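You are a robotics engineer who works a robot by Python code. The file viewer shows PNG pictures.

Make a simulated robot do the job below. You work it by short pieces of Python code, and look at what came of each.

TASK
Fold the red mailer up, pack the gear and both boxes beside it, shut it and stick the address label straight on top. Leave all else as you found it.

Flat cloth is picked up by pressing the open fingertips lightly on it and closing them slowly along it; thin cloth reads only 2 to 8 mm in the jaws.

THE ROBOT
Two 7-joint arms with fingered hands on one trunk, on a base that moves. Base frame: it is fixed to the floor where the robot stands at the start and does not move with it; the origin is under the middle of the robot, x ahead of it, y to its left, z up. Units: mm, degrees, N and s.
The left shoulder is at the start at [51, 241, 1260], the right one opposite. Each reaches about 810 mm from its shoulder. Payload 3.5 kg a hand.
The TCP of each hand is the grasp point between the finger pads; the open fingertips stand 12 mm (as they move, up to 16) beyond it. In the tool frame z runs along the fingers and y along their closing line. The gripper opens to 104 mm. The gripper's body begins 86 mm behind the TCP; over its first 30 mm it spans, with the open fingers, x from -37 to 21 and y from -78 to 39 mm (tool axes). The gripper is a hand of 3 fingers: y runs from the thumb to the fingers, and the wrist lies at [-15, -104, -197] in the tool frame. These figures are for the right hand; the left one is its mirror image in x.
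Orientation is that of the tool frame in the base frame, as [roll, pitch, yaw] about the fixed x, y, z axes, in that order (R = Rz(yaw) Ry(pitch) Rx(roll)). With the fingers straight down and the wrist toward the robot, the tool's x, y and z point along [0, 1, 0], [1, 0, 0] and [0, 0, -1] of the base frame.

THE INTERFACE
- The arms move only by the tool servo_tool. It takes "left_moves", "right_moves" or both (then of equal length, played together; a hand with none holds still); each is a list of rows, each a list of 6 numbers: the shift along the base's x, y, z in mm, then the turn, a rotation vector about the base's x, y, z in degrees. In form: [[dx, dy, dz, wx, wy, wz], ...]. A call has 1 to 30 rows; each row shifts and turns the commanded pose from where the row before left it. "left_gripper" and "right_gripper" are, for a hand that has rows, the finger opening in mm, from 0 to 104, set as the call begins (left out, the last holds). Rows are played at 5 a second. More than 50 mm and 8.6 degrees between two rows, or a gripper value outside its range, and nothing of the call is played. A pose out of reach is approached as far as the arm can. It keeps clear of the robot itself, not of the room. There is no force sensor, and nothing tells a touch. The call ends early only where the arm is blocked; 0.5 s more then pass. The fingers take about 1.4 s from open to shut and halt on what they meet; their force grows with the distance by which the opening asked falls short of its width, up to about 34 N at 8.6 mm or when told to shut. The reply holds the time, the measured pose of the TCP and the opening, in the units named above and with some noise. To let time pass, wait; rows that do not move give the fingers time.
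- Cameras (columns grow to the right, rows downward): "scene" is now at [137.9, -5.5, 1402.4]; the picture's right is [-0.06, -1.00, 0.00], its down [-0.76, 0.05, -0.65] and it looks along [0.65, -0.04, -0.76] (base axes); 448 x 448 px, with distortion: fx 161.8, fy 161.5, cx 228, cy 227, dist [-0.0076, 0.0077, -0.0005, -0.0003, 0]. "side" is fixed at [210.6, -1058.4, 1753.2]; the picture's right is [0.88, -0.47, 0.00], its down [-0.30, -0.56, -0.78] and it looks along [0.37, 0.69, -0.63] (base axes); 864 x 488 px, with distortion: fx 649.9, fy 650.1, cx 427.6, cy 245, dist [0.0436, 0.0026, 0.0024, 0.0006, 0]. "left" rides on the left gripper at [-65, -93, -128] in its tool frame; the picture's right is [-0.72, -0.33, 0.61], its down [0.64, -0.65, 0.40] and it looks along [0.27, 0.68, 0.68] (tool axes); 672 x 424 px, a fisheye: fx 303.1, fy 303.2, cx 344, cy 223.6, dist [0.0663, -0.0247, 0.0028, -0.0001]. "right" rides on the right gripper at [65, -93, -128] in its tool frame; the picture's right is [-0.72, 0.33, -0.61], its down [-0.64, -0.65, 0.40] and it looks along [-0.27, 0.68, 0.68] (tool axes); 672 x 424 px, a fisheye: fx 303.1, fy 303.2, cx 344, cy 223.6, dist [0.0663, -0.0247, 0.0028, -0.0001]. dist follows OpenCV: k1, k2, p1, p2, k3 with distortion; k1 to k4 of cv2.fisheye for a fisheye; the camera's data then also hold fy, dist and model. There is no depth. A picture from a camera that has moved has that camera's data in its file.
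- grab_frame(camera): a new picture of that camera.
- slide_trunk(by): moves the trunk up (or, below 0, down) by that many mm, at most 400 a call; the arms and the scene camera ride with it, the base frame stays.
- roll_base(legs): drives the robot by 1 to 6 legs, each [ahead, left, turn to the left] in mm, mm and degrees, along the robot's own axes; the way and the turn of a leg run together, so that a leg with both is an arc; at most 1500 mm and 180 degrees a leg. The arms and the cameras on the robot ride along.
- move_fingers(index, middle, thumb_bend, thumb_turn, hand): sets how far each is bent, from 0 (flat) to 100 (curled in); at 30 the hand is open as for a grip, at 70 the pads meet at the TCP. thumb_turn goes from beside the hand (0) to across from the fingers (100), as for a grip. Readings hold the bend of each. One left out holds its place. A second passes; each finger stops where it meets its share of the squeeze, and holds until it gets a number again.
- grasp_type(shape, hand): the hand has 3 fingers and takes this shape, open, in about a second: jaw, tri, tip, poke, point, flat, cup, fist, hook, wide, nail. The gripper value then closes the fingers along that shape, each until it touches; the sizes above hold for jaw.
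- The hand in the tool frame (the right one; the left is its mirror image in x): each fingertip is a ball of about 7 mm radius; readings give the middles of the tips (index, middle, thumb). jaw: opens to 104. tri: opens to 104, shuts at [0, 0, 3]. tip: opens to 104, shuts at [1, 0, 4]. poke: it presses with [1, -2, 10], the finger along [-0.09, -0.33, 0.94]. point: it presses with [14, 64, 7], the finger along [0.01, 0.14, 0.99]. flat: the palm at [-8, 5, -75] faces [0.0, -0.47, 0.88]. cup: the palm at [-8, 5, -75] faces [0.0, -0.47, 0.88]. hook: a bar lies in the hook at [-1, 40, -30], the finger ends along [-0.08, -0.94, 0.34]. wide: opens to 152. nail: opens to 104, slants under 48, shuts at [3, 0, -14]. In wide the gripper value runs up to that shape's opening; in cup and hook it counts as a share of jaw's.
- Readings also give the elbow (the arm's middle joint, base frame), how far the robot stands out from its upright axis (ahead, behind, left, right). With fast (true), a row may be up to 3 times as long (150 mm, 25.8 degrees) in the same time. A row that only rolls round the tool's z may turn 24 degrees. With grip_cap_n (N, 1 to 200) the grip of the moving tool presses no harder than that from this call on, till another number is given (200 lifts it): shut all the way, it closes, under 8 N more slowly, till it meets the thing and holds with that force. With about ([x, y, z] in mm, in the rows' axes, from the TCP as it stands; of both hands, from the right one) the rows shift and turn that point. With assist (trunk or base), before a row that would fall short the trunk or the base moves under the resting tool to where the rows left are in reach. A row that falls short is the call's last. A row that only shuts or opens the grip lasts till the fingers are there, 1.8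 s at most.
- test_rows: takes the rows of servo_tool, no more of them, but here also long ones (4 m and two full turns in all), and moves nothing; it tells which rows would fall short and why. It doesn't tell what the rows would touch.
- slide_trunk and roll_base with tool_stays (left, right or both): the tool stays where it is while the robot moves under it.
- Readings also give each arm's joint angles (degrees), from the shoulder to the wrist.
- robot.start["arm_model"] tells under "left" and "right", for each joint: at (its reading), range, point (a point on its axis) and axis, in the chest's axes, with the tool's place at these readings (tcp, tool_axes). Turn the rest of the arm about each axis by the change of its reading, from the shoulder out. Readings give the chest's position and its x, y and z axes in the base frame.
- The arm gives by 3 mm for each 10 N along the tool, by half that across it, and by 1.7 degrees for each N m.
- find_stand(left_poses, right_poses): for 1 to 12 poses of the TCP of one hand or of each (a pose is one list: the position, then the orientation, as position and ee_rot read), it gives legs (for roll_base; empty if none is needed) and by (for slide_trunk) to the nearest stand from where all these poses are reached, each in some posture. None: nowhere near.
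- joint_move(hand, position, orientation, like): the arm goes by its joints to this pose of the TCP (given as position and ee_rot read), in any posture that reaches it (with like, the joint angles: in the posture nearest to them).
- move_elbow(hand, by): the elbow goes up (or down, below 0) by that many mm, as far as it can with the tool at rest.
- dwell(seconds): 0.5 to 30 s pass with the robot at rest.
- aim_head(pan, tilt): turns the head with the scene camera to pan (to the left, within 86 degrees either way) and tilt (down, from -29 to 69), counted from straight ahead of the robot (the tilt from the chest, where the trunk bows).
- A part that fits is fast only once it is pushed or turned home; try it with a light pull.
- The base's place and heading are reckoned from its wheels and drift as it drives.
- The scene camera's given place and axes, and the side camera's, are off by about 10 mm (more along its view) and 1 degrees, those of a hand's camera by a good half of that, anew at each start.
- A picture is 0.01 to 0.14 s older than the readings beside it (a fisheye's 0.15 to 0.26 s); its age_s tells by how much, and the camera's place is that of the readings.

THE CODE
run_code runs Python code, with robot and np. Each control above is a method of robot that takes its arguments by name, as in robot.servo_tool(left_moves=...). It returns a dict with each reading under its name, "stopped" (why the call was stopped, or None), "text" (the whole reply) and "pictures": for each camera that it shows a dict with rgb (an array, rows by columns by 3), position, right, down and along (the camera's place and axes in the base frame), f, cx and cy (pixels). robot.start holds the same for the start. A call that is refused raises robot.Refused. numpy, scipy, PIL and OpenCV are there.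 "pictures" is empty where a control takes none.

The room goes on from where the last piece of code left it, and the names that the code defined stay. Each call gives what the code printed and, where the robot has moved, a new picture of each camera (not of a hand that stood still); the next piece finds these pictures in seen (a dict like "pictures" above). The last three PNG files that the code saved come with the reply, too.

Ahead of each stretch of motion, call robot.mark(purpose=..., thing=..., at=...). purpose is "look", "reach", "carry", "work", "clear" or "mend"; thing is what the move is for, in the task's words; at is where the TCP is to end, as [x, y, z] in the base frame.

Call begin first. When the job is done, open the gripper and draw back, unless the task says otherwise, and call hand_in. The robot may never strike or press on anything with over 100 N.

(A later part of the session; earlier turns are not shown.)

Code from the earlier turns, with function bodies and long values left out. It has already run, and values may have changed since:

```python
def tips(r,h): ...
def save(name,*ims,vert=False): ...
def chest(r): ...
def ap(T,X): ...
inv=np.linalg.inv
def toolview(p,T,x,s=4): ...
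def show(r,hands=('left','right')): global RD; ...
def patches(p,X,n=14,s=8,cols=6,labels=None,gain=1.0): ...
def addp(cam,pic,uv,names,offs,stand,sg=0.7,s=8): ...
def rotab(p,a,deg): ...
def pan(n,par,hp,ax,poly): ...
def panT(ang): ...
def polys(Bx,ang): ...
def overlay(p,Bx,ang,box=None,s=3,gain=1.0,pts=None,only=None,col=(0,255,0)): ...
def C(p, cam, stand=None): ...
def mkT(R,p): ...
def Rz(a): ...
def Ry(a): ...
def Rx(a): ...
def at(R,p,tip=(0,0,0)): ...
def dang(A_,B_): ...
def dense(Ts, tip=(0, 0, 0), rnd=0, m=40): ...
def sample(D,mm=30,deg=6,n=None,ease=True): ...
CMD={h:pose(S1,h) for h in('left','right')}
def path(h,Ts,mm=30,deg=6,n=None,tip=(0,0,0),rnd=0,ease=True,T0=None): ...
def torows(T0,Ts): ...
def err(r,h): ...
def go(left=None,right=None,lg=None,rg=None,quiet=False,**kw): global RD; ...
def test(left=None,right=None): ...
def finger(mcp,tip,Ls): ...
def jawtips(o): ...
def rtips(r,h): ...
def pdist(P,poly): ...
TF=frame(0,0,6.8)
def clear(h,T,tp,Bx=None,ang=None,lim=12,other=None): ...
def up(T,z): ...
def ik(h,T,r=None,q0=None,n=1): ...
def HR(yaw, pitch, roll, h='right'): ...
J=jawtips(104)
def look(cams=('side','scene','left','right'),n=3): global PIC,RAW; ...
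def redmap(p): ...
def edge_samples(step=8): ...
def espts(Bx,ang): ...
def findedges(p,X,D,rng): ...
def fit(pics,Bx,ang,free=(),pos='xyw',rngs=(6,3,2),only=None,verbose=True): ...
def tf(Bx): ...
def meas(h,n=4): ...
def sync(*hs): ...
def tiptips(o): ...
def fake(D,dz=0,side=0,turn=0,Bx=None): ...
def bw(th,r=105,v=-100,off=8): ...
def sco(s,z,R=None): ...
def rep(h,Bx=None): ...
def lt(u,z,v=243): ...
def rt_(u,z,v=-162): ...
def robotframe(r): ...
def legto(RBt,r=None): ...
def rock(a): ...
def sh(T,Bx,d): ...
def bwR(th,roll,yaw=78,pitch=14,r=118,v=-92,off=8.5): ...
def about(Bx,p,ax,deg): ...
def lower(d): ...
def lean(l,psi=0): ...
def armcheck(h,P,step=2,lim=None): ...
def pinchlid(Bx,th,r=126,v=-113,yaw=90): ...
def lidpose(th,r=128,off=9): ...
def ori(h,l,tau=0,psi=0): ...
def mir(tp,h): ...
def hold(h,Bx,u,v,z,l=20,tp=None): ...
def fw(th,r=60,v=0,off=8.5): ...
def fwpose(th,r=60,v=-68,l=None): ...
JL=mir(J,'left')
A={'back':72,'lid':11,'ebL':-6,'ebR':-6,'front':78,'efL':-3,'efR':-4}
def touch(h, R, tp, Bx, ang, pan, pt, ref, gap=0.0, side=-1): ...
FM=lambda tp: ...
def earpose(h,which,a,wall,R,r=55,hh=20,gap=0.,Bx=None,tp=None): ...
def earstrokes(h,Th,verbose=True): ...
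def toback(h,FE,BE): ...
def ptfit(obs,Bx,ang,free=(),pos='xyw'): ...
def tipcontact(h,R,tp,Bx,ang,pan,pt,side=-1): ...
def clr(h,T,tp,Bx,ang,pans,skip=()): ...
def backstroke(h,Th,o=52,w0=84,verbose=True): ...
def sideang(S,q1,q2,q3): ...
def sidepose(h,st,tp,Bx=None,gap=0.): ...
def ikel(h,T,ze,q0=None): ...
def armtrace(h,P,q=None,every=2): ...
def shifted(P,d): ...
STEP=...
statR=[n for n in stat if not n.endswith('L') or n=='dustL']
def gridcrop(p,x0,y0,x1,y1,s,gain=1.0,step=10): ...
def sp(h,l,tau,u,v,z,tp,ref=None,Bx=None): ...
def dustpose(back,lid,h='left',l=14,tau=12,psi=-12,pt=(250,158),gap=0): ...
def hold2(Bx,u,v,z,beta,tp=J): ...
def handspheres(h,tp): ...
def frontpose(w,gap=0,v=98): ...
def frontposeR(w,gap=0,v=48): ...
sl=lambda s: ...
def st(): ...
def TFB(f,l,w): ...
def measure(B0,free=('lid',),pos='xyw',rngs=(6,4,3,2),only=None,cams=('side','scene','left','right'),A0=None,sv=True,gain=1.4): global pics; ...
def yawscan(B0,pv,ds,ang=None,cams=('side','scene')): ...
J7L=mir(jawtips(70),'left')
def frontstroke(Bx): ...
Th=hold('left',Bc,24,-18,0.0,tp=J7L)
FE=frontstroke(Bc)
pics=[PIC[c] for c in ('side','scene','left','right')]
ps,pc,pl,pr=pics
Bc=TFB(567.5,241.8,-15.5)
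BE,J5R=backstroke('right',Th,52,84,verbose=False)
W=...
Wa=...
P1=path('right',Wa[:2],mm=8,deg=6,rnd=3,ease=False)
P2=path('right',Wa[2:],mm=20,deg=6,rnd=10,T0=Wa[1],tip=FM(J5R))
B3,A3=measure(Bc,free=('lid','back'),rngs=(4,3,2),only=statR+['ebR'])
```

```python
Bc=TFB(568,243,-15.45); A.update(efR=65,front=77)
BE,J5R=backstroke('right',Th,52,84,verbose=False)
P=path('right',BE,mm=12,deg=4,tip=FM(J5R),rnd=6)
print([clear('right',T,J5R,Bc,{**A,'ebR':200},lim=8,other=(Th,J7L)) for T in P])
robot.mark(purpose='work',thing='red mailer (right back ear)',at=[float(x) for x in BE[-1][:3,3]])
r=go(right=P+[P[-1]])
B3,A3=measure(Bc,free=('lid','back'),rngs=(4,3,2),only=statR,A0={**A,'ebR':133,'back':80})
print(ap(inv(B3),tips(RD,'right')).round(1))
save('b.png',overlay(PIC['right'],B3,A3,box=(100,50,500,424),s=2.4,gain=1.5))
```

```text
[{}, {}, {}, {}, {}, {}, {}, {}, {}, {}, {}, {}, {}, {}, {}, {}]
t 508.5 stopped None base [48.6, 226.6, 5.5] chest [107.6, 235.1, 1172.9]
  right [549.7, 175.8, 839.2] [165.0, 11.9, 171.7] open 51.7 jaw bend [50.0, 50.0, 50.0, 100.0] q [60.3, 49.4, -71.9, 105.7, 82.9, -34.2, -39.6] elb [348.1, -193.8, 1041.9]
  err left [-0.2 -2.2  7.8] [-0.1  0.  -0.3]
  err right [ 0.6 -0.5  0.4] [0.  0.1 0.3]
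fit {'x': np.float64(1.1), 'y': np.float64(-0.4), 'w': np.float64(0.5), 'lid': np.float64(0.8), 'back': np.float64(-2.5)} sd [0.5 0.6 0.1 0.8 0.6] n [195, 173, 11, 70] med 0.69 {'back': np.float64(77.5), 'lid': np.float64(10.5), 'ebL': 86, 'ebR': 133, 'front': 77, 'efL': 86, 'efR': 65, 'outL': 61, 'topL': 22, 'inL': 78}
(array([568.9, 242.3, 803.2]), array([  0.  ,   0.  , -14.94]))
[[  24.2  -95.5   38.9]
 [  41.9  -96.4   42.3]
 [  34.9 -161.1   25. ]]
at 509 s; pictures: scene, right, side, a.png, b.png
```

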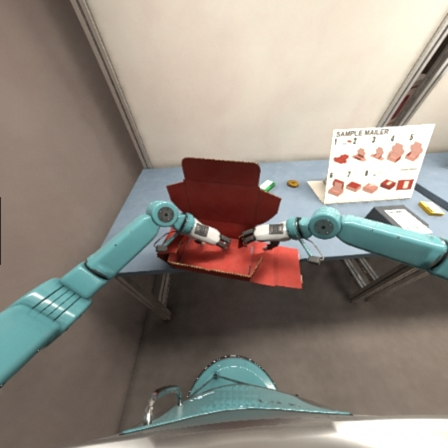

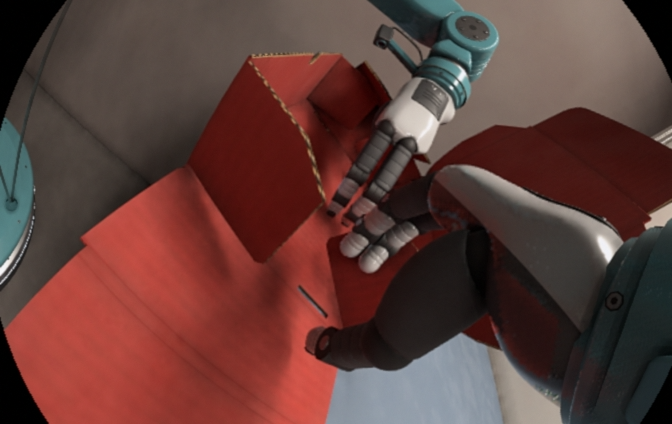

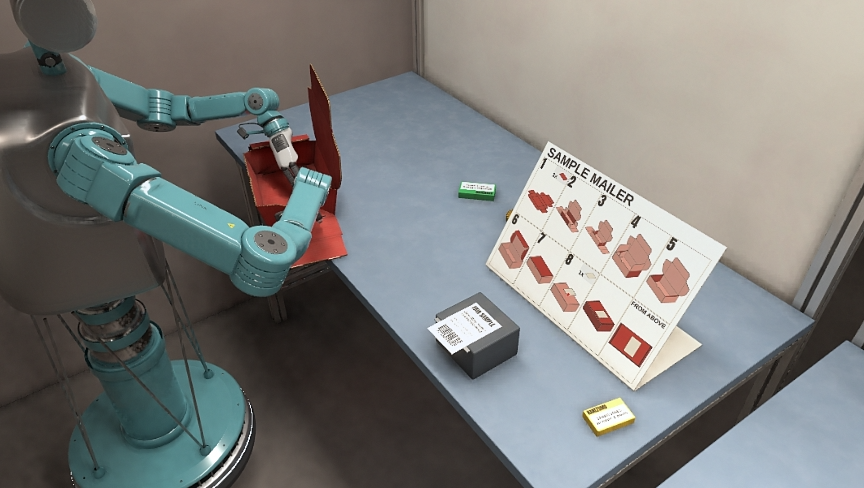

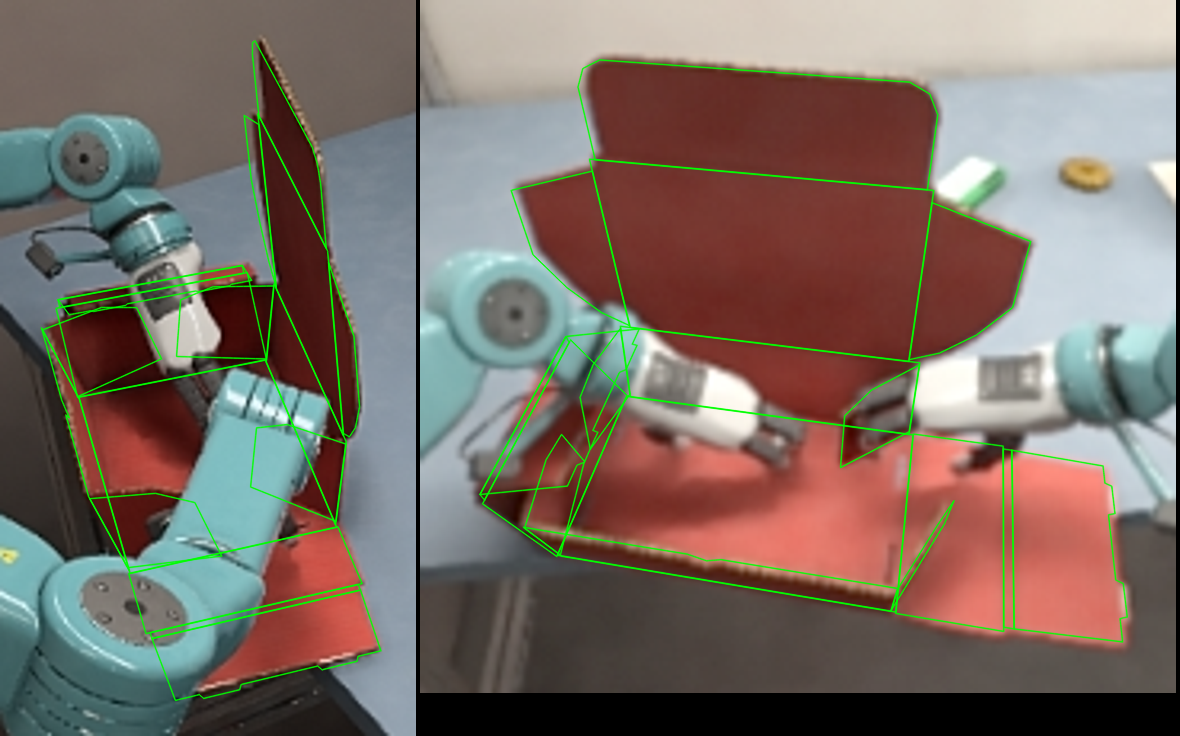

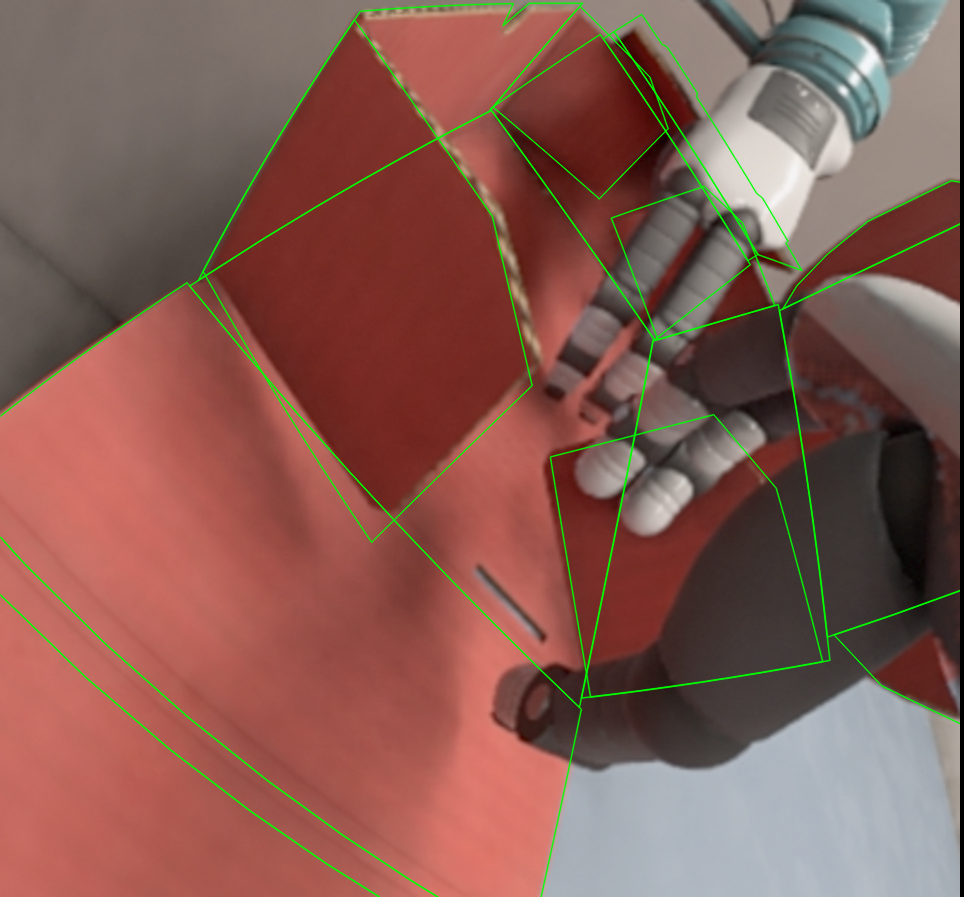

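```python
Bc=TFB(568.2,242.6,-15.3); A.update(back=78,lid=10.5,ebR=78,efR=69)
AH={**A,'front':87,'back':87,'outL':60,'topL':30,'inL':86}
print(polys(np.eye(4),AH)['inL'][[0,2]].round(1))
JW=mir([[8,85,-13],[-13,86,-12],[0,-85,-13]],'left')
def hold2pt(tp,u,vt,l,dz=76,psi=0):
    tau=min(np.arange(-70,0,.1),key=lambda t: abs((ori('left',l,t,psi)@(tp[2]-tp[0]))[2]-dz))
    return at(ori('left',l,tau,psi),(u,vt,7+dz),tp[2]),tau
for nm,tp in (('jaw',JL),('wide',JW)):
  for l in (10,20,30):
    for psi in (0,-15,15):
      Tb,tau=hold2pt(tp,10,118,l,psi=psi); T=Bc@Tb; q,e,pts=ik('left',T)
      print(nm,l,psi,round(tau),ap(Tb,tp).round().tolist(),'wr',ap(inv(Bc),pts[5:6]).round(),q.round(),round(e,1),{k:v for k,v in clear('left',T,tp,Bc,AH,lim=12).items() if k not in('floor','table')})
```

```text
[[-76.  163.   70.1]
 [ 72.5  91.2  75.1]]
jaw 10 0 -40 [[17.0, 28.0, 7.0], [34.0, 28.0, 9.0], [10.0, 118.0, 83.0]] wr [[ -7.  25. 265.]] [ 66.  14. -63.  86.  47. -99. -44.] 0.0 {'tuck': (7, 'wrist'), 'inL': (1, 'thumb3')}
jaw 10 -15 -40 [[40.0, 33.0, 7.0], [57.0, 38.0, 9.0], [10.0, 118.0, 83.0]] wr [[ 18.  24. 265.]] [ 68.  10. -62.  78.  45. -99. -34.] 0.0 {'back': (10, 'middle1'), 'lid': (-1, 'flange'), 'tuck': (-18, 'wrist'), 'inL': (1, 'thumb3')}
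jaw 10 15 -40 [[-6.0, 30.0, 7.0], [10.0, 25.0, 9.0], [10.0, 118.0, 83.0]] wr [[-30.  32. 265.]] [ 65.  18. -65.  94.  50. -97. -55.] 0.0 {'inL': (1, 'thumb3')}
jaw 20 0 -42 [[31.0, 31.0, 7.0], [48.0, 31.0, 12.0], [10.0, 118.0, 83.0]] wr [[-37.  19. 257.]] [ 62.  16. -63.  95.  36. -96. -41.] 0.0 {'inL': (1, 'thumb3')}
jaw 20 -15 -42 [[53.0, 39.0, 7.0], [69.0, 43.0, 12.0], [10.0, 118.0, 83.0]] wr [[-10.  11. 257.]] [ 64.  11. -62.  86.  33. -98. -31.] 0.0 {'back': (0, 'middle2'), 'lid': (11, 'middle1'), 'tuck': (11, 'wrist'), 'inL': (1, 'thumb3')}
jaw 20 15 -42 [[8.0, 28.0, 7.0], [24.0, 24.0, 12.0], [10.0, 118.0, 83.0]] wr [[-61.  35. 257.]] [ 60.  21. -63. 102.  40. -93. -53.] 0.0 {'inL': (1, 'thumb3')}
jaw 30 0 -45 [[47.0, 36.0, 7.0], [62.0, 36.0, 15.0], [10.0, 118.0, 83.0]] wr [[-63.   8. 240.]] [ 57.  16. -63. 100.  22. -94. -39.] 0.0 {'back': (9, 'middle3'), 'inL': (1, 'thumb3')}
jaw 30 -15 -45 [[67.0, 48.0, 7.0], [82.0, 52.0, 15.0], [10.0, 118.0, 83.0]] wr [[-32.  -7. 240.]] [ 61.  11. -64.  90.  20. -98. -28.] 0.0 {'back': (-9, 'middle2'), 'lid': (6, 'middle1'), 'inL': (1, 'thumb3')}
jaw 30 15 -45 [[24.0, 29.0, 7.0], [39.0, 25.0, 15.0], [10.0, 118.0, 83.0]] wr [[-89.  31. 240.]] [ 55.  22. -62. 107.  27. -89. -51.] 0.0 {'inL': (1, 'thumb3')}
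wide 10 0 -27 [[15.0, -34.0, 7.0], [36.0, -35.0, 9.0], [10.0, 118.0, 83.0]] wr [[ -5.  53. 257.]] [ 63.  16. -59.  87.  54. -90. -49.] 0.0 {'tuck': (7, 'wrist'), 'inL': (1, 'thumb3')}
wide 10 -15 -27 [[54.0, -28.0, 7.0], [75.0, -23.0, 9.0], [10.0, 118.0, 83.0]] wr [[ 12.  51. 257.]] [ 64.  13. -57.  81.  49. -90. -37.] 0.0 {'back': (-4, 'middle3'), 'lid': (2, 'flange'), 'tuck': (-11, 'wrist'), 'inL': (1, 'thumb3')}
wide 10 15 -27 [[-24.0, -30.0, 7.0], [-4.0, -36.0, 9.0], [10.0, 118.0, 83.0]] wr [[-21.  59. 257.]] [ 62.  19. -60.  92.  59. -90. -61.] 0.0 {'inL': (1, 'thumb3')}
wide 20 0 -27 [[29.0, -33.0, 7.0], [49.0, -33.0, 13.0], [10.0, 118.0, 83.0]] wr [[-35.  51. 250.]] [ 58.  18. -57.  95.  45. -86. -47.] 0.0 {'inL': (1, 'thumb3')}
wide 20 -15 -27 [[68.0, -23.0, 7.0], [87.0, -18.0, 13.0], [10.0, 118.0, 83.0]] wr [[-16.  41. 250.]] [ 59.  14. -56.  89.  38. -87. -35.] 0.0 {'back': (-9, 'middle2'), 'lid': (3, 'middle1'), 'inL': (1, 'thumb3')}
wide 20 15 -27 [[-11.0, -33.0, 7.0], [9.0, -39.0, 13.0], [10.0, 118.0, 83.0]] wr [[-51.  65. 250.]] [ 58.  23. -58. 100.  52. -84. -60.] 0.0 {'inL': (1, 'thumb3')}
wide 30 0 -29 [[45.0, -30.0, 7.0], [64.0, -31.0, 16.0], [10.0, 118.0, 83.0]] wr [[-62.  45. 238.]] [ 53.  19. -56. 101.  32. -82. -46.] 0.0 {'back': (7, 'middle3'), 'inL': (1, 'thumb3')}
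wide 30 -15 -29 [[82.0, -16.0, 7.0], [100.0, -12.0, 16.0], [10.0, 118.0, 83.0]] wr [[-41.  29. 238.]] [ 55.  15. -56.  94.  25. -86. -34.] 0.0 {'back': (-9, 'middle1'), 'lid': (-1, 'middle1'), 'inL': (1, 'thumb3')}
wide 30 15 -29 [[5.0, -34.0, 7.0], [23.0, -39.0, 16.0], [10.0, 118.0, 83.0]] wr [[-78.  66. 238.]] [ 52.  25. -56. 106.  41. -78. -59.] 0.0 {'inL': (1, 'thumb3')}
at 509 s; pictures: none, as the robot has not moved
```

```python
Tb,tau=hold2pt(JL,10,118,15,psi=8); TH2=Bc@Tb; print(tau,ap(Tb,JL).round(1))
AL={**A,'outL':61,'topL':22,'inL':76}
T0=CMD['left']
L1=Bc@at(ori('left',19,-6,2),(26,56,50),J7L[2]); L2=Bc@at(ori('left',17,-24,5),(20,58,112),J7L[2]); L3=Bc@at(ori('left',15,-36,8),(14,88,124),J7L[2])
PLa=path('left',[up(T0,12),L1,L2,L3],mm=22,deg=6,rnd=14,tip=J7L[2])
PLb=path('left',[up(TH2,26),up(TH2,8)],mm=12,T0=L3,tip=JL[2],rnd=8)
for T in PLa: print('a',ap(inv(Bc)@T,J7L).round().tolist(),clear('left',T,J7L,Bc,AL,lim=10))
for T in PLb: print('b',ap(inv(Bc)@T,JL).round().tolist(),clear('left',T,JL,Bc,AL,lim=10))
armcheck('left',PLa+PLb)
J5R=jawtips(52)
Ra=[BE[6],BE[5],BE[4]]
Rb=[sp('right',18,10,22,185,42,J5R),sp('right',40,4,-35,232,42,J5R),sp('right',66,0,-106,245,22,J5R),sp('right',80,0,-104,245,-22,J5R)]
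PRa=path('right',Ra,mm=8,deg=3,rnd=4,ease=False)
PRb=path('right',Rb,mm=28,deg=7,rnd=20,T0=Ra[-1],tip=FM(J5R))
Ru=sp('right',80,0,-48,245,-20,J5R); PRc=path('right',[Ru],mm=16,T0=Rb[-1])
for T in PRb+PRc: print('r',ap(inv(Bc)@T,J5R).round().tolist(),clear('right',T,J5R,Bc,A,lim=10))
armtrace('right',PRa+PRb+PRc,every=3)
print(len(PLa),len(PLb),len(PRa),len(PRb),len(PRc))
print(robot.test_rows(right_moves=torows(CMD['right'],(PRa+PRb+PRc)[:30]))['text'][:300]); print(robot.test_rows(left_moves=torows(CMD['left'],PLa+PLb))['text'][:100])
```

```text
-40.50000000000168 [[ 11.7  28.2   7. ]
 [ 28.2  25.6  10.3]
 [ 10.  118.   83. ]]
a [[23.0, -20.0, 12.0], [39.0, -21.0, 17.0], [29.0, 64.0, 14.0]] {'table': (7, 'index3'), 'floor': (5, 'index3')}
a [[21.0, -25.0, 30.0], [38.0, -26.0, 35.0], [27.0, 59.0, 37.0]] {}
a [[20.0, -26.0, 45.0], [36.0, -28.0, 50.0], [25.0, 56.0, 61.0]] {}
a [[19.0, -24.0, 58.0], [36.0, -25.0, 62.0], [23.0, 57.0, 82.0]] {}
a [[18.0, -20.0, 70.0], [35.0, -22.0, 74.0], [21.0, 58.0, 102.0]] {}
a [[16.0, -8.0, 76.0], [33.0, -10.0, 80.0], [18.0, 66.0, 115.0]] {}
a [[13.0, 10.0, 74.0], [30.0, 8.0, 78.0], [15.0, 81.0, 121.0]] {}
a [[12.0, 20.0, 74.0], [28.0, 18.0, 77.0], [14.0, 88.0, 124.0]] {}
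b [[12.0, 10.0, 59.0], [29.0, 8.0, 62.0], [13.0, 105.0, 129.0]] {}
b [[12.0, 17.0, 49.0], [29.0, 14.0, 53.0], [12.0, 109.0, 122.0]] {}
b [[12.0, 23.0, 40.0], [28.0, 20.0, 43.0], [11.0, 114.0, 115.0]] {}
b [[12.0, 28.0, 30.0], [28.0, 25.0, 33.0], [10.0, 117.0, 106.0]] {'inL': (8, 'thumb3')}
b [[12.0, 28.0, 20.0], [28.0, 26.0, 23.0], [10.0, 118.0, 96.0]] {'inL': (-1, 'thumb3')}
b [[12.0, 28.0, 15.0], [28.0, 26.0, 18.0], [10.0, 118.0, 91.0]] {'floor': (8, 'index3'), 'inL': (-6, 'thumb3')}
left elbow l 516.0 553.0 elbow z min 969.0 f there 368.0 wrist l 277.0 374.0 z min 1009.0 ik err 0.0 q [ 66.  18. -66.  95.  47. -95. -47.]
r [[17.0, -156.0, 34.0], [34.0, -157.0, 34.0], [18.0, -221.0, 21.0]] {'ebR': (3, 'middle2')}
r [[16.0, -169.0, 36.0], [33.0, -169.0, 39.0], [20.0, -234.0, 25.0]] {}
r [[12.0, -182.0, 39.0], [29.0, -182.0, 43.0], [20.0, -248.0, 30.0]] {}
r [[1.0, -196.0, 39.0], [17.0, -196.0, 45.0], [10.0, -262.0, 33.0]] {}
r [[-16.0, -210.0, 38.0], [-1.0, -210.0, 46.0], [-7.0, -276.0, 35.0]] {}
r [[-32.0, -224.0, 37.0], [-18.0, -223.0, 47.0], [-25.0, -290.0, 37.0]] {}
r [[-49.0, -233.0, 34.0], [-36.0, -232.0, 45.0], [-43.0, -299.0, 36.0]] {}
r [[-67.0, -237.0, 28.0], [-55.0, -237.0, 41.0], [-62.0, -303.0, 32.0]] {}
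r [[-85.0, -240.0, 23.0], [-75.0, -240.0, 36.0], [-81.0, -307.0, 27.0]] {}
r [[-101.0, -244.0, 16.0], [-93.0, -243.0, 31.0], [-99.0, -310.0, 21.0]] {}
r [[-108.0, -245.0, 2.0], [-102.0, -245.0, 17.0], [-107.0, -311.0, 8.0]] {}
r [[-107.0, -245.0, -20.0], [-102.0, -245.0, -3.0], [-106.0, -312.0, -13.0]] {}
r [[-106.0, -245.0, -30.0], [-102.0, -245.0, -14.0], [-106.0, -312.0, -24.0]] {}
r [[-98.0, -245.0, -30.0], [-94.0, -245.0, -13.0], [-98.0, -312.0, -24.0]] {}
r [[-84.0, -245.0, -30.0], [-80.0, -245.0, -13.0], [-84.0, -312.0, -23.0]] {'inR': (5, 'middle3')}
r [[-70.0, -245.0, -29.0], [-67.0, -245.0, -12.0], [-70.0, -312.0, -23.0]] {'inR': (1, 'middle3')}
r [[-57.0, -245.0, -29.0], [-53.0, -245.0, -12.0], [-57.0, -312.0, -22.0]] {'inR': (-4, 'middle2')}
r [[-50.0, -245.0, -28.0], [-46.0, -245.0, -12.0], [-50.0, -312.0, -22.0]] {'inR': (-6, 'middle2')}
0 elb [ 314. -239. 1042.] wr [ 504.  -37. 1002.] q [ 60.  50. -72. 106.  83. -34. -39.] 0.0
3 elb [ 302. -251. 1047.] wr [ 498.  -57. 1001.] q [ 59.  54. -71. 107.  88. -34. -42.] 0.0
6 elb [ 294. -258. 1052.] wr [ 498.  -73. 1000.] q [ 58.  56. -71. 107.  91. -36. -38.] 0.0
9 elb [ 275. -275. 1066.] wr [ 475.  -87. 1010.] q [ 58.  61. -71. 113.  85. -34. -39.] 0.0
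12 elb [ 216. -302. 1082.] wr [ 385.  -91. 1010.] q [ 43.  73. -66. 131.  44. -28. -20.] 0.0
15 elb [ 158. -308. 1075.] wr [273. -74. 973.] q [  9.  76. -55. 143. -26. -35.  14.] 0.0
18 elb [ 112. -284. 1026.] wr [188. -50. 894.] q [ -8.  66. -61. 134. -78. -47.  28.] 0.0
21 elb [ 108. -262.  993.] wr [186. -49. 829.] q [ -6.  58. -64. 119. -97. -51.  39.] 0.0
24 elb [ 123. -264.  992.] wr [226. -60. 830.] q [ -2.  59. -61. 118. -93. -46.  40.] 0.0
25 elb [ 126. -265.  992.] wr [232. -62. 831.] q [ -1.  59. -61. 117. -92. -45.  40.] 0.0
8 6 8 13 5
every row is in reach
right fingertips at the last pose, as now bent (base frame): [[451.0, 72.0, 773.0], [455.0, 72.0, 791.0], [442.0, 6.0, 781.0]]
every row is in reach
left fingertips at the last pose, as now bent (base frame): [[553.0, 349.0, 82
at 509 s; pictures: scene, side
```

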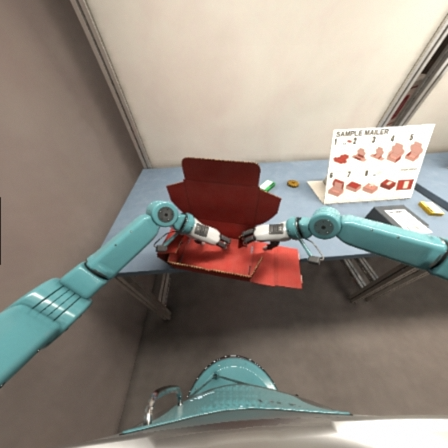

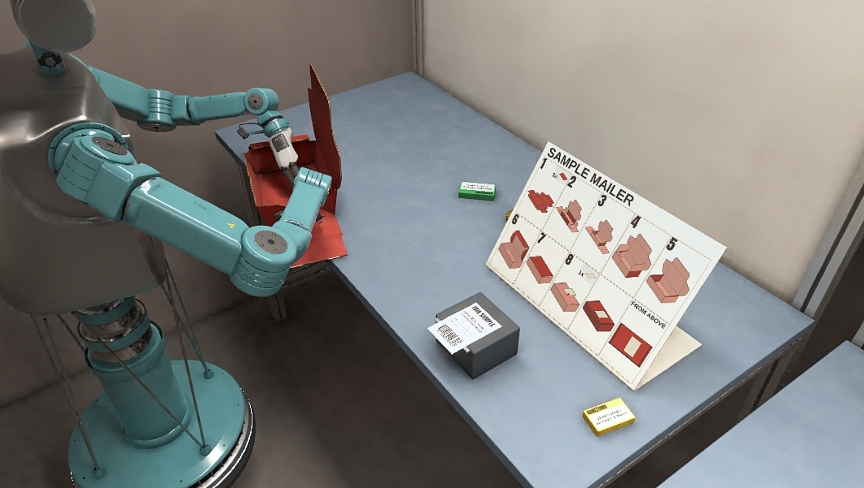

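```python
AR={**A,'front':87,'back':87,'efR':90,'ebR':90}
_A=A; A=AR
SP=[sidepose('right',s_,J5R)[0] for s_ in STEP]
A=_A
WP=[(16,23,11,125,122),(16,24,10,95,112),(15,25,8,79,97),(13,22,7,75,83),(12,19,6,73,68)]
SP2=[sp('right',*w,J5R) for w in WP]
c,Rch=chest(RD); shR=ik('right',CMD['right'])[2][1]; print(ap(inv(TF),shR[None]).round())
for T in [Ru]+SP+SP2:
    w=ap(T,np.array([[-15,-104,-197.]]))[0]; print(ap(inv(Bc)@T,J5R).round().tolist(),'wrist',ap(inv(TF),w[None]).round(),round(np.linalg.norm(w-shR)))
```

```text
[[ 148.  -20. 1170.]]
[[-50.0, -245.0, -28.0], [-46.0, -245.0, -12.0], [-50.0, -312.0, -22.0]] wrist [[232. -62. 830.]] 352
[[-50.0, -245.0, -34.0], [-46.0, -245.0, -17.0], [-50.0, -312.0, -28.0]] wrist [[232. -62. 825.]] 357
[[-44.0, -252.0, -9.0], [-40.0, -251.0, 8.0], [-44.0, -318.0, -3.0]] wrist [[237. -70. 853.]] 332
[[-31.0, -249.0, 39.0], [-25.0, -249.0, 55.0], [-26.0, -315.0, 44.0]] wrist [[262. -88. 915.]] 287
[[-14.0, -208.0, 94.0], [-6.0, -207.0, 109.0], [-2.0, -273.0, 94.0]] wrist [[315. -79. 995.]] 249
[[-4.0, -151.0, 116.0], [8.0, -150.0, 128.0], [13.0, -215.0, 110.0]] wrist [[ 372.  -51. 1037.]] 262
[[3.0, -106.0, 118.0], [17.0, -106.0, 128.0], [21.0, -169.0, 105.0]] wrist [[ 422.  -29. 1048.]] 299
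[[4.0, -84.0, 108.0], [20.0, -84.0, 115.0], [19.0, -147.0, 91.0]] wrist [[ 456.  -19. 1048.]] 331
[[4.0, -70.0, 85.0], [20.0, -69.0, 89.0], [17.0, -132.0, 65.0]] wrist [[ 479.  -12. 1026.]] 361
[[3.0, -125.0, 120.0], [19.0, -125.0, 124.0], [15.0, -187.0, 98.0]] wrist [[ 469.  -72. 1055.]] 344
[[2.0, -95.0, 110.0], [18.0, -95.0, 114.0], [15.0, -156.0, 86.0]] wrist [[ 476.  -45. 1041.]] 353
[[-0.0, -79.0, 95.0], [16.0, -79.0, 99.0], [13.0, -140.0, 70.0]] wrist [[ 481.  -32. 1023.]] 363
[[-1.0, -75.0, 81.0], [15.0, -75.0, 85.0], [10.0, -137.0, 59.0]] wrist [[ 484.  -22. 1020.]] 368
[[-2.0, -73.0, 66.0], [14.0, -73.0, 70.0], [8.0, -136.0, 48.0]] wrist [[ 486.  -13. 1016.]] 371
at 509 s; pictures: none, as the robot has not moved
```

```python
Rb=[sp('right',18,10,22,185,42,J5R),sp('right',38,4,-35,232,38,J5R),sp('right',64,0,-104,245,16,J5R),sp('right',80,0,-102,245,-30,J5R)]
PRb=path('right',Rb,mm=28,deg=7,rnd=18,T0=Ra[-1],tip=FM(J5R),n=14)
for T in PRb: 
    c=clear('right',T,J5R,Bc,A,lim=7)
    if c: print('r',ap(inv(Bc)@T,J5R).round().tolist(),c)
t=robot.test_rows(right_moves=torows(CMD['right'],PRa+PRb))['text']; print(t[:100])
if t.startswith('every'):
    robot.mark(purpose='reach',thing='red mailer (right side wall; left hand holds the floor and ears)',at=[float(x) for x in Rb[-1][:3,3]])
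    r=go(left=[CMD['left']]*8+PLa,right=PRa+PRb[:8],quiet=True)
    r=go(left=PLb,right=PRb[8:],lg=104)
    B3,A3=measure(Bc,free=('lid','back','front'),rngs=(4,3,2),only=statR+['front'])
    print(ap(inv(B3),tips(RD,'left')).round(1),ap(inv(B3),tips(RD,'right')).round(1))
    save('b.png',overlay(PIC['left'],B3,{**A3,**sideang('L',60,28,80)},box=(200,0,672,424),s=2,gain=1.5))
```

```text
r [[18.0, -155.0, 34.0], [35.0, -156.0, 34.0], [18.0, -220.0, 21.0]] {'ebR': (2, 'middle2')}
every row is in reach
right fingertips at the last pose, as now bent (base frame): [[398.0, 80.0, 76
t 514.3 stopped None base [48.6, 226.6, 5.5] chest [109.2, 236.1, 1171.5]
  left [558.4, 376.6, 861.0] [-139.2, -15.0, -16.6] open 96.9 jaw bend [30.0, 30.0, 35.0, 97.0] q [67.1, 18.5, -66.6, 95.9, 47.2, -95.5, -46.1] elb [356.4, 570.6, 1023.9]
  right [388.4, 48.4, 768.6] [179.4, 80.2, 170.9] open 52.0 jaw bend [50.0, 50.0, 50.0, 100.0] q [-5.4, 57.5, -66.5, 116.7, -99.0, -52.6, 40.1] elb [139.3, -241.7, 990.5]
  err left [-0.2  0.5  2. ] [ 0.3 -0.1 -0. ]
  err right [-0.9 -0.5 -2.8] [ 0.1 -0.2 -0. ]
fit {'x': np.float64(-0.6), 'y': np.float64(1.2), 'w': np.float64(-0.4), 'lid': np.float64(2.6), 'back': np.float64(-5.4), 'front': np.float64(2.7)} sd [0.4 0.6 0.1 0.9 0.7 0.9] n [214, 200, 25, 66] med 0.46 {'back': np.float64(72.6), 'lid': np.float64(13.1), 'ebL': 86, 'ebR': 78, 'front': np.float64(79.7), 'efL': 86, 'efR': 69, 'outL': 61, 'topL': 22, 'inL': 78}
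(array([568. , 243.9, 803.2]), array([  0.  ,   0.  , -15.68]))
[[ 11.5  27.9  18.1]
 [ 28.5  25.6  21.3]
 [  9.2 116.6  95. ]] [[-101.8 -247.1  -42.4]
 [ -99.1 -246.6  -24.5]
 [-101.6 -314.5  -34.5]]
at 523 s; pictures: scene, right, left, side, a.png, b.png
```

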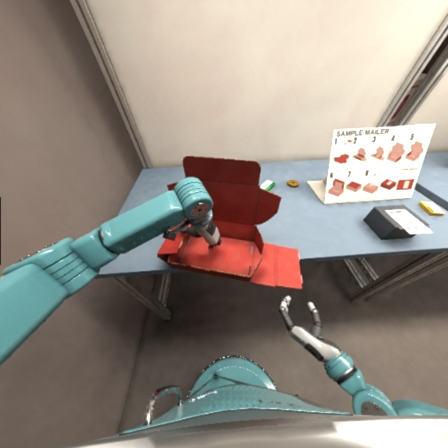

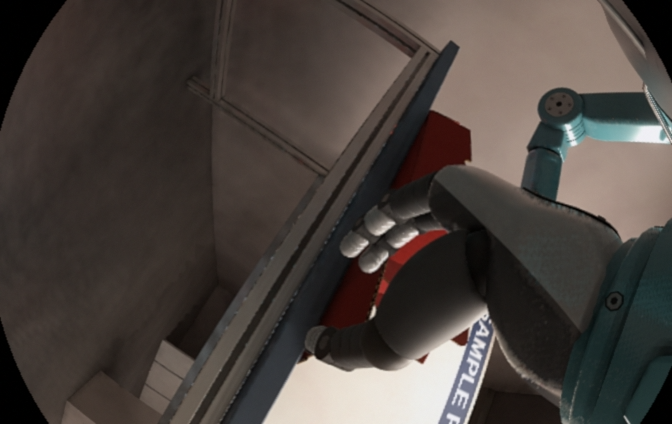

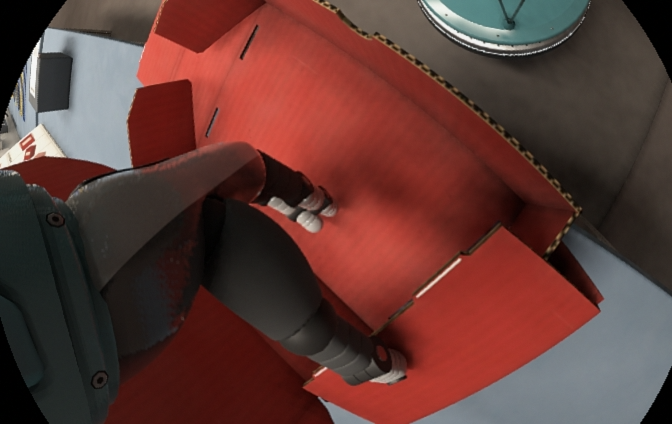

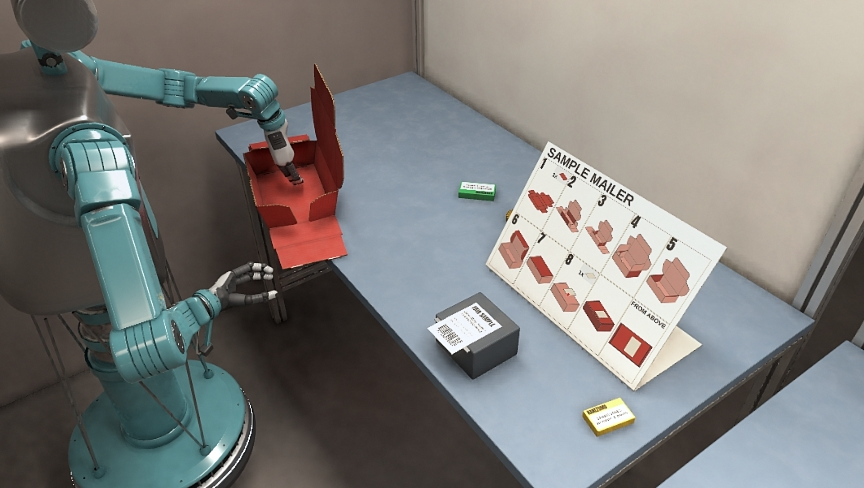

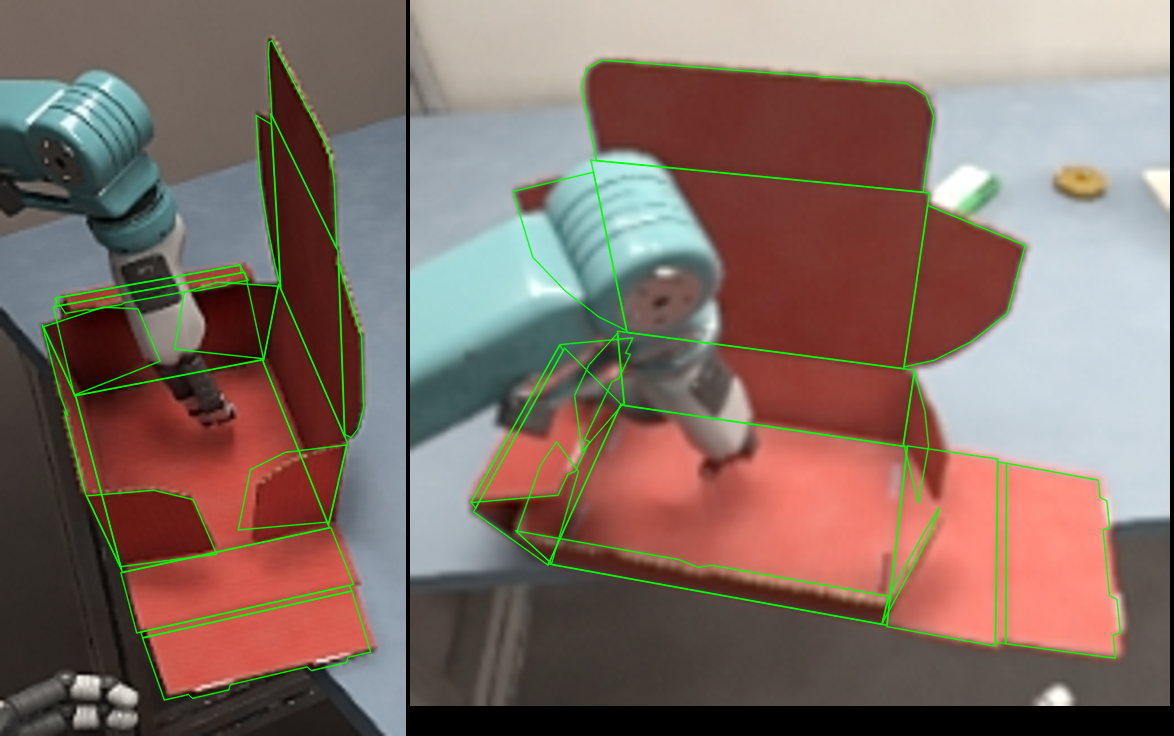

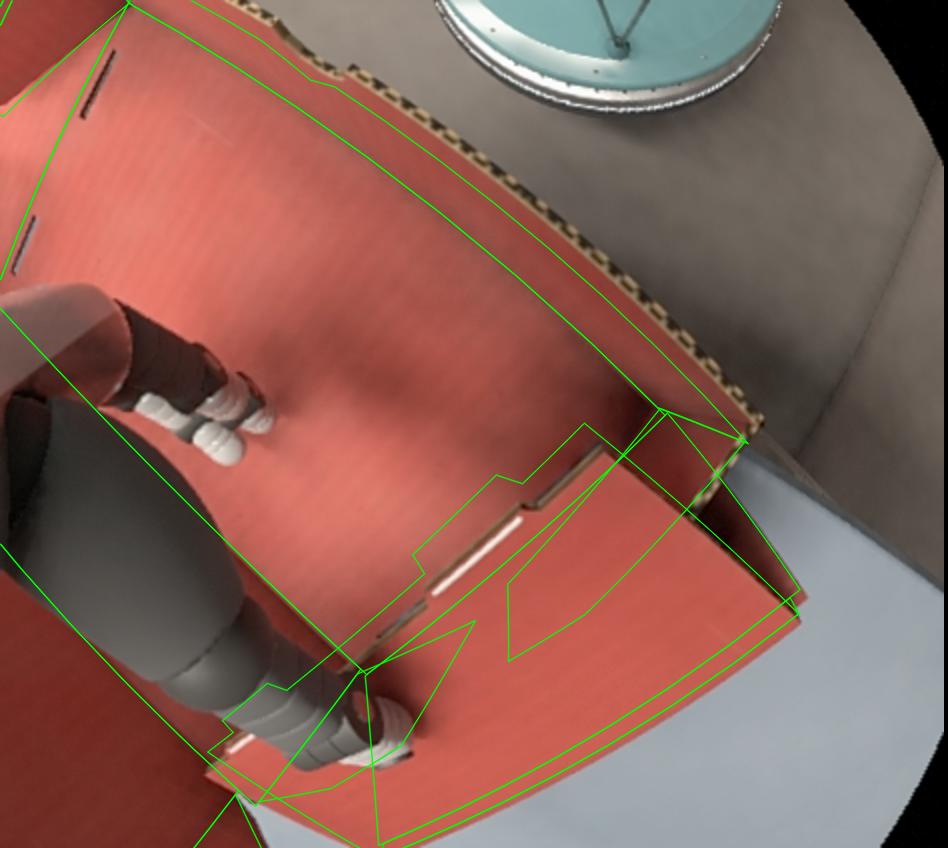

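```python
Bc=TFB(568.2,243.2,-15.5)
T=up(CMD['left'],-16)
robot.mark(purpose='work',thing='red mailer (hold it, walls upright)',at=[float(x) for x in T[:3,3]])
r=go(left=path('left',[T],mm=4)+[T]); print(r['left_fingertips'],ap(inv(Bc),tips(RD,'left')).round(1))
B3,A3=measure(Bc,free=('lid','back','front'),rngs=(5,3,2),only=statR+['front'],A0={**A,'back':84,'front':84,'ebR':62})
save('b.png',overlay(PIC['left'],B3,{**A3,**sideang('L',60,30,86)},box=(100,0,672,424),s=1.7,gain=1.5))
```

```text
t 525.4 stopped None base [48.6, 226.6, 5.5] chest [108.4, 234.9, 1171.2]
  left [557.1, 373.3, 850.8] [-138.3, -15.1, -17.1] open 95.4 jaw bend [31.0, 30.0, 38.0, 98.0] q [66.5, 17.9, -67.8, 95.3, 45.6, -94.9, -45.9] elb [357.7, 563.6, 1017.2]
  err left [-1.5 -2.8  7.8] [ 1.1 -0.4 -0.3]
  err right [-1.1 -0.9 -0.9] [-0.1  0.   0. ]
[[-5.2, 57.9, 2.9], [11.5, 58.4, 3.6], [2.4, -63.2, -1.6]] [[ 11.2  25.4   7. ]
 [ 27.4  23.1  10.5]
 [  9.6 114.   90. ]]
fit {'x': np.float64(-0.3), 'y': np.float64(-0.3), 'w': np.float64(0.0), 'lid': np.float64(3.4), 'back': np.float64(-4.3), 'front': np.float64(-2.7)} sd [0.5 0.9 0.2 1.3 0.9 0.7] n [132, 165, 22, 57] med 0.76 {'back': np.float64(79.7), 'lid': np.float64(13.9), 'ebL': 86, 'ebR': 62, 'front': np.float64(81.3), 'efL': 86, 'efR': 69, 'outL': 61, 'topL': 22, 'inL': 78}
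(array([567.8, 243. , 803.2]), array([  0.  ,   0.  , -15.46]))
at 534 s; pictures: scene, left, side, a.png, b.png
```

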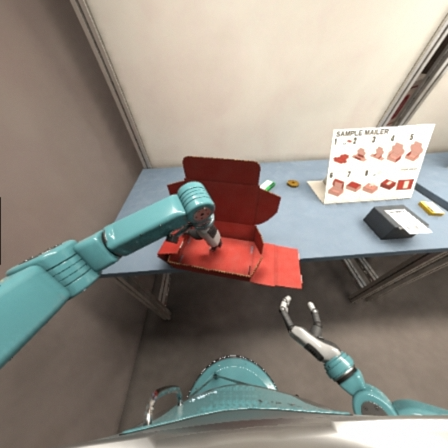

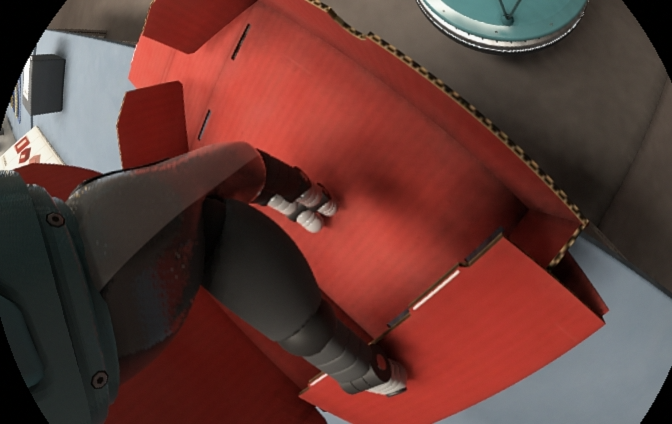

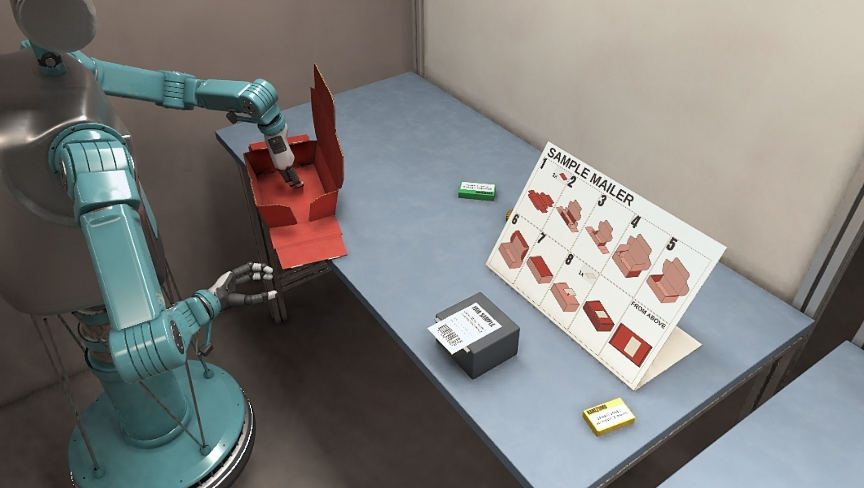

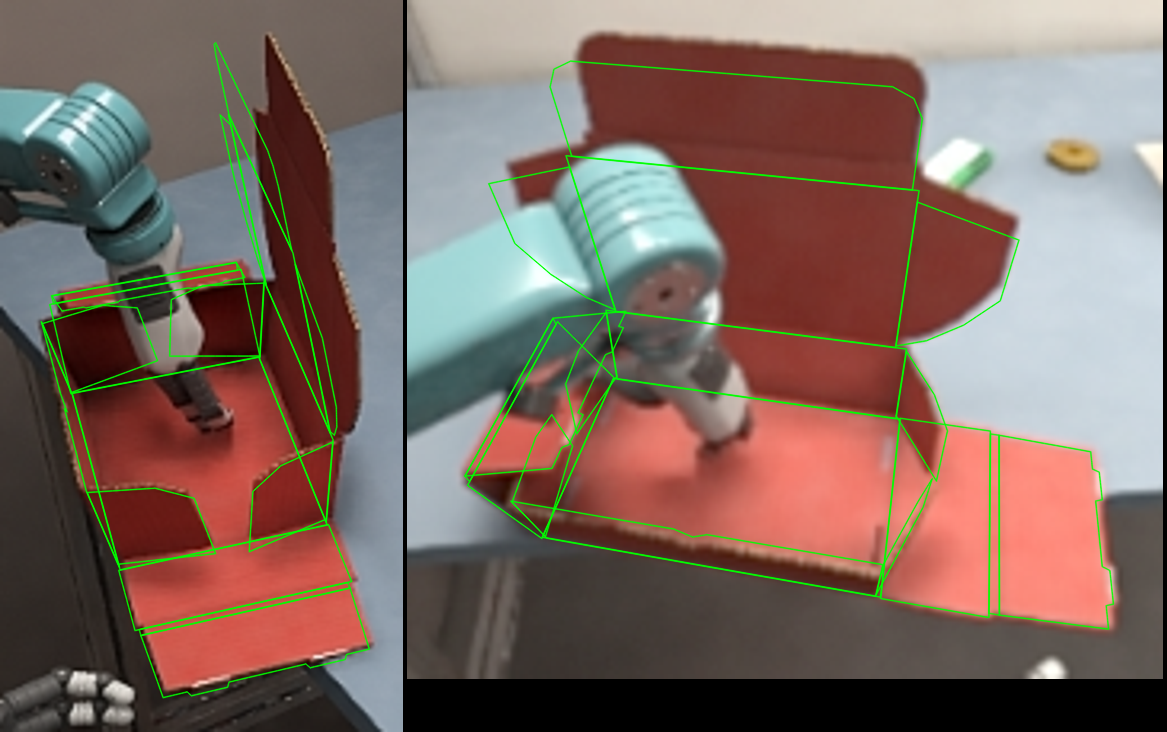

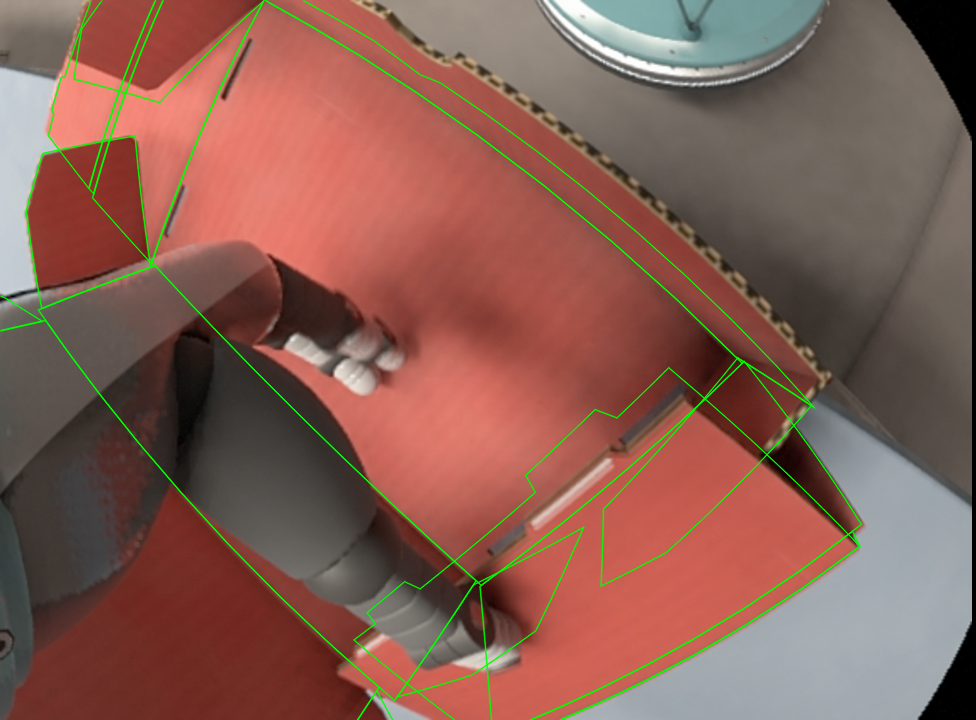

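```python
A.update(back=73,lid=12,front=76,efR=69,ebR=62)
B3,A3=fit(pics,Bc,A,free=('lid','back','front','ebR','efR'),pos='xyw',rngs=(4,3,2),only=statR+['front','ebR','efR']); print(tf(B3))
save('a.png',overlay(PIC['side'],B3,A3,s=3.2),overlay(PIC['scene'],B3,A3,s=4.5,gain=1.4))
save('b.png',overlay(PIC['left'],B3,A3,box=(100,0,400,200),s=3,gain=1.5))
save('c.png',gridcrop(PIC['left'],540,220,630,340,8,gain=1.8))
```

```text
fit {'x': np.float64(-0.1), 'y': np.float64(0.1), 'w': np.float64(-0.2), 'lid': np.float64(0.6), 'back': np.float64(0.1), 'front': np.float64(5.0), 'ebR': np.float64(-2.0), 'efR': np.float64(-6.9)} sd [0.4 0.7 0.1 0.9 0.7 0.6 1.  3.4] n [226, 229, 18, 71] med 0.46 {'back': np.float64(73.1), 'lid': np.float64(12.6), 'ebL': 86, 'ebR': np.float64(60.0), 'front': np.float64(81.0), 'efL': 86, 'efR': np.float64(62.1), 'outL': 61, 'topL': 22, 'inL': 78}
(array([568.1, 243.3, 803.2]), array([  0.  ,   0.  , -15.72]))
at 534 s; pictures: a.png, b.png, c.png
```

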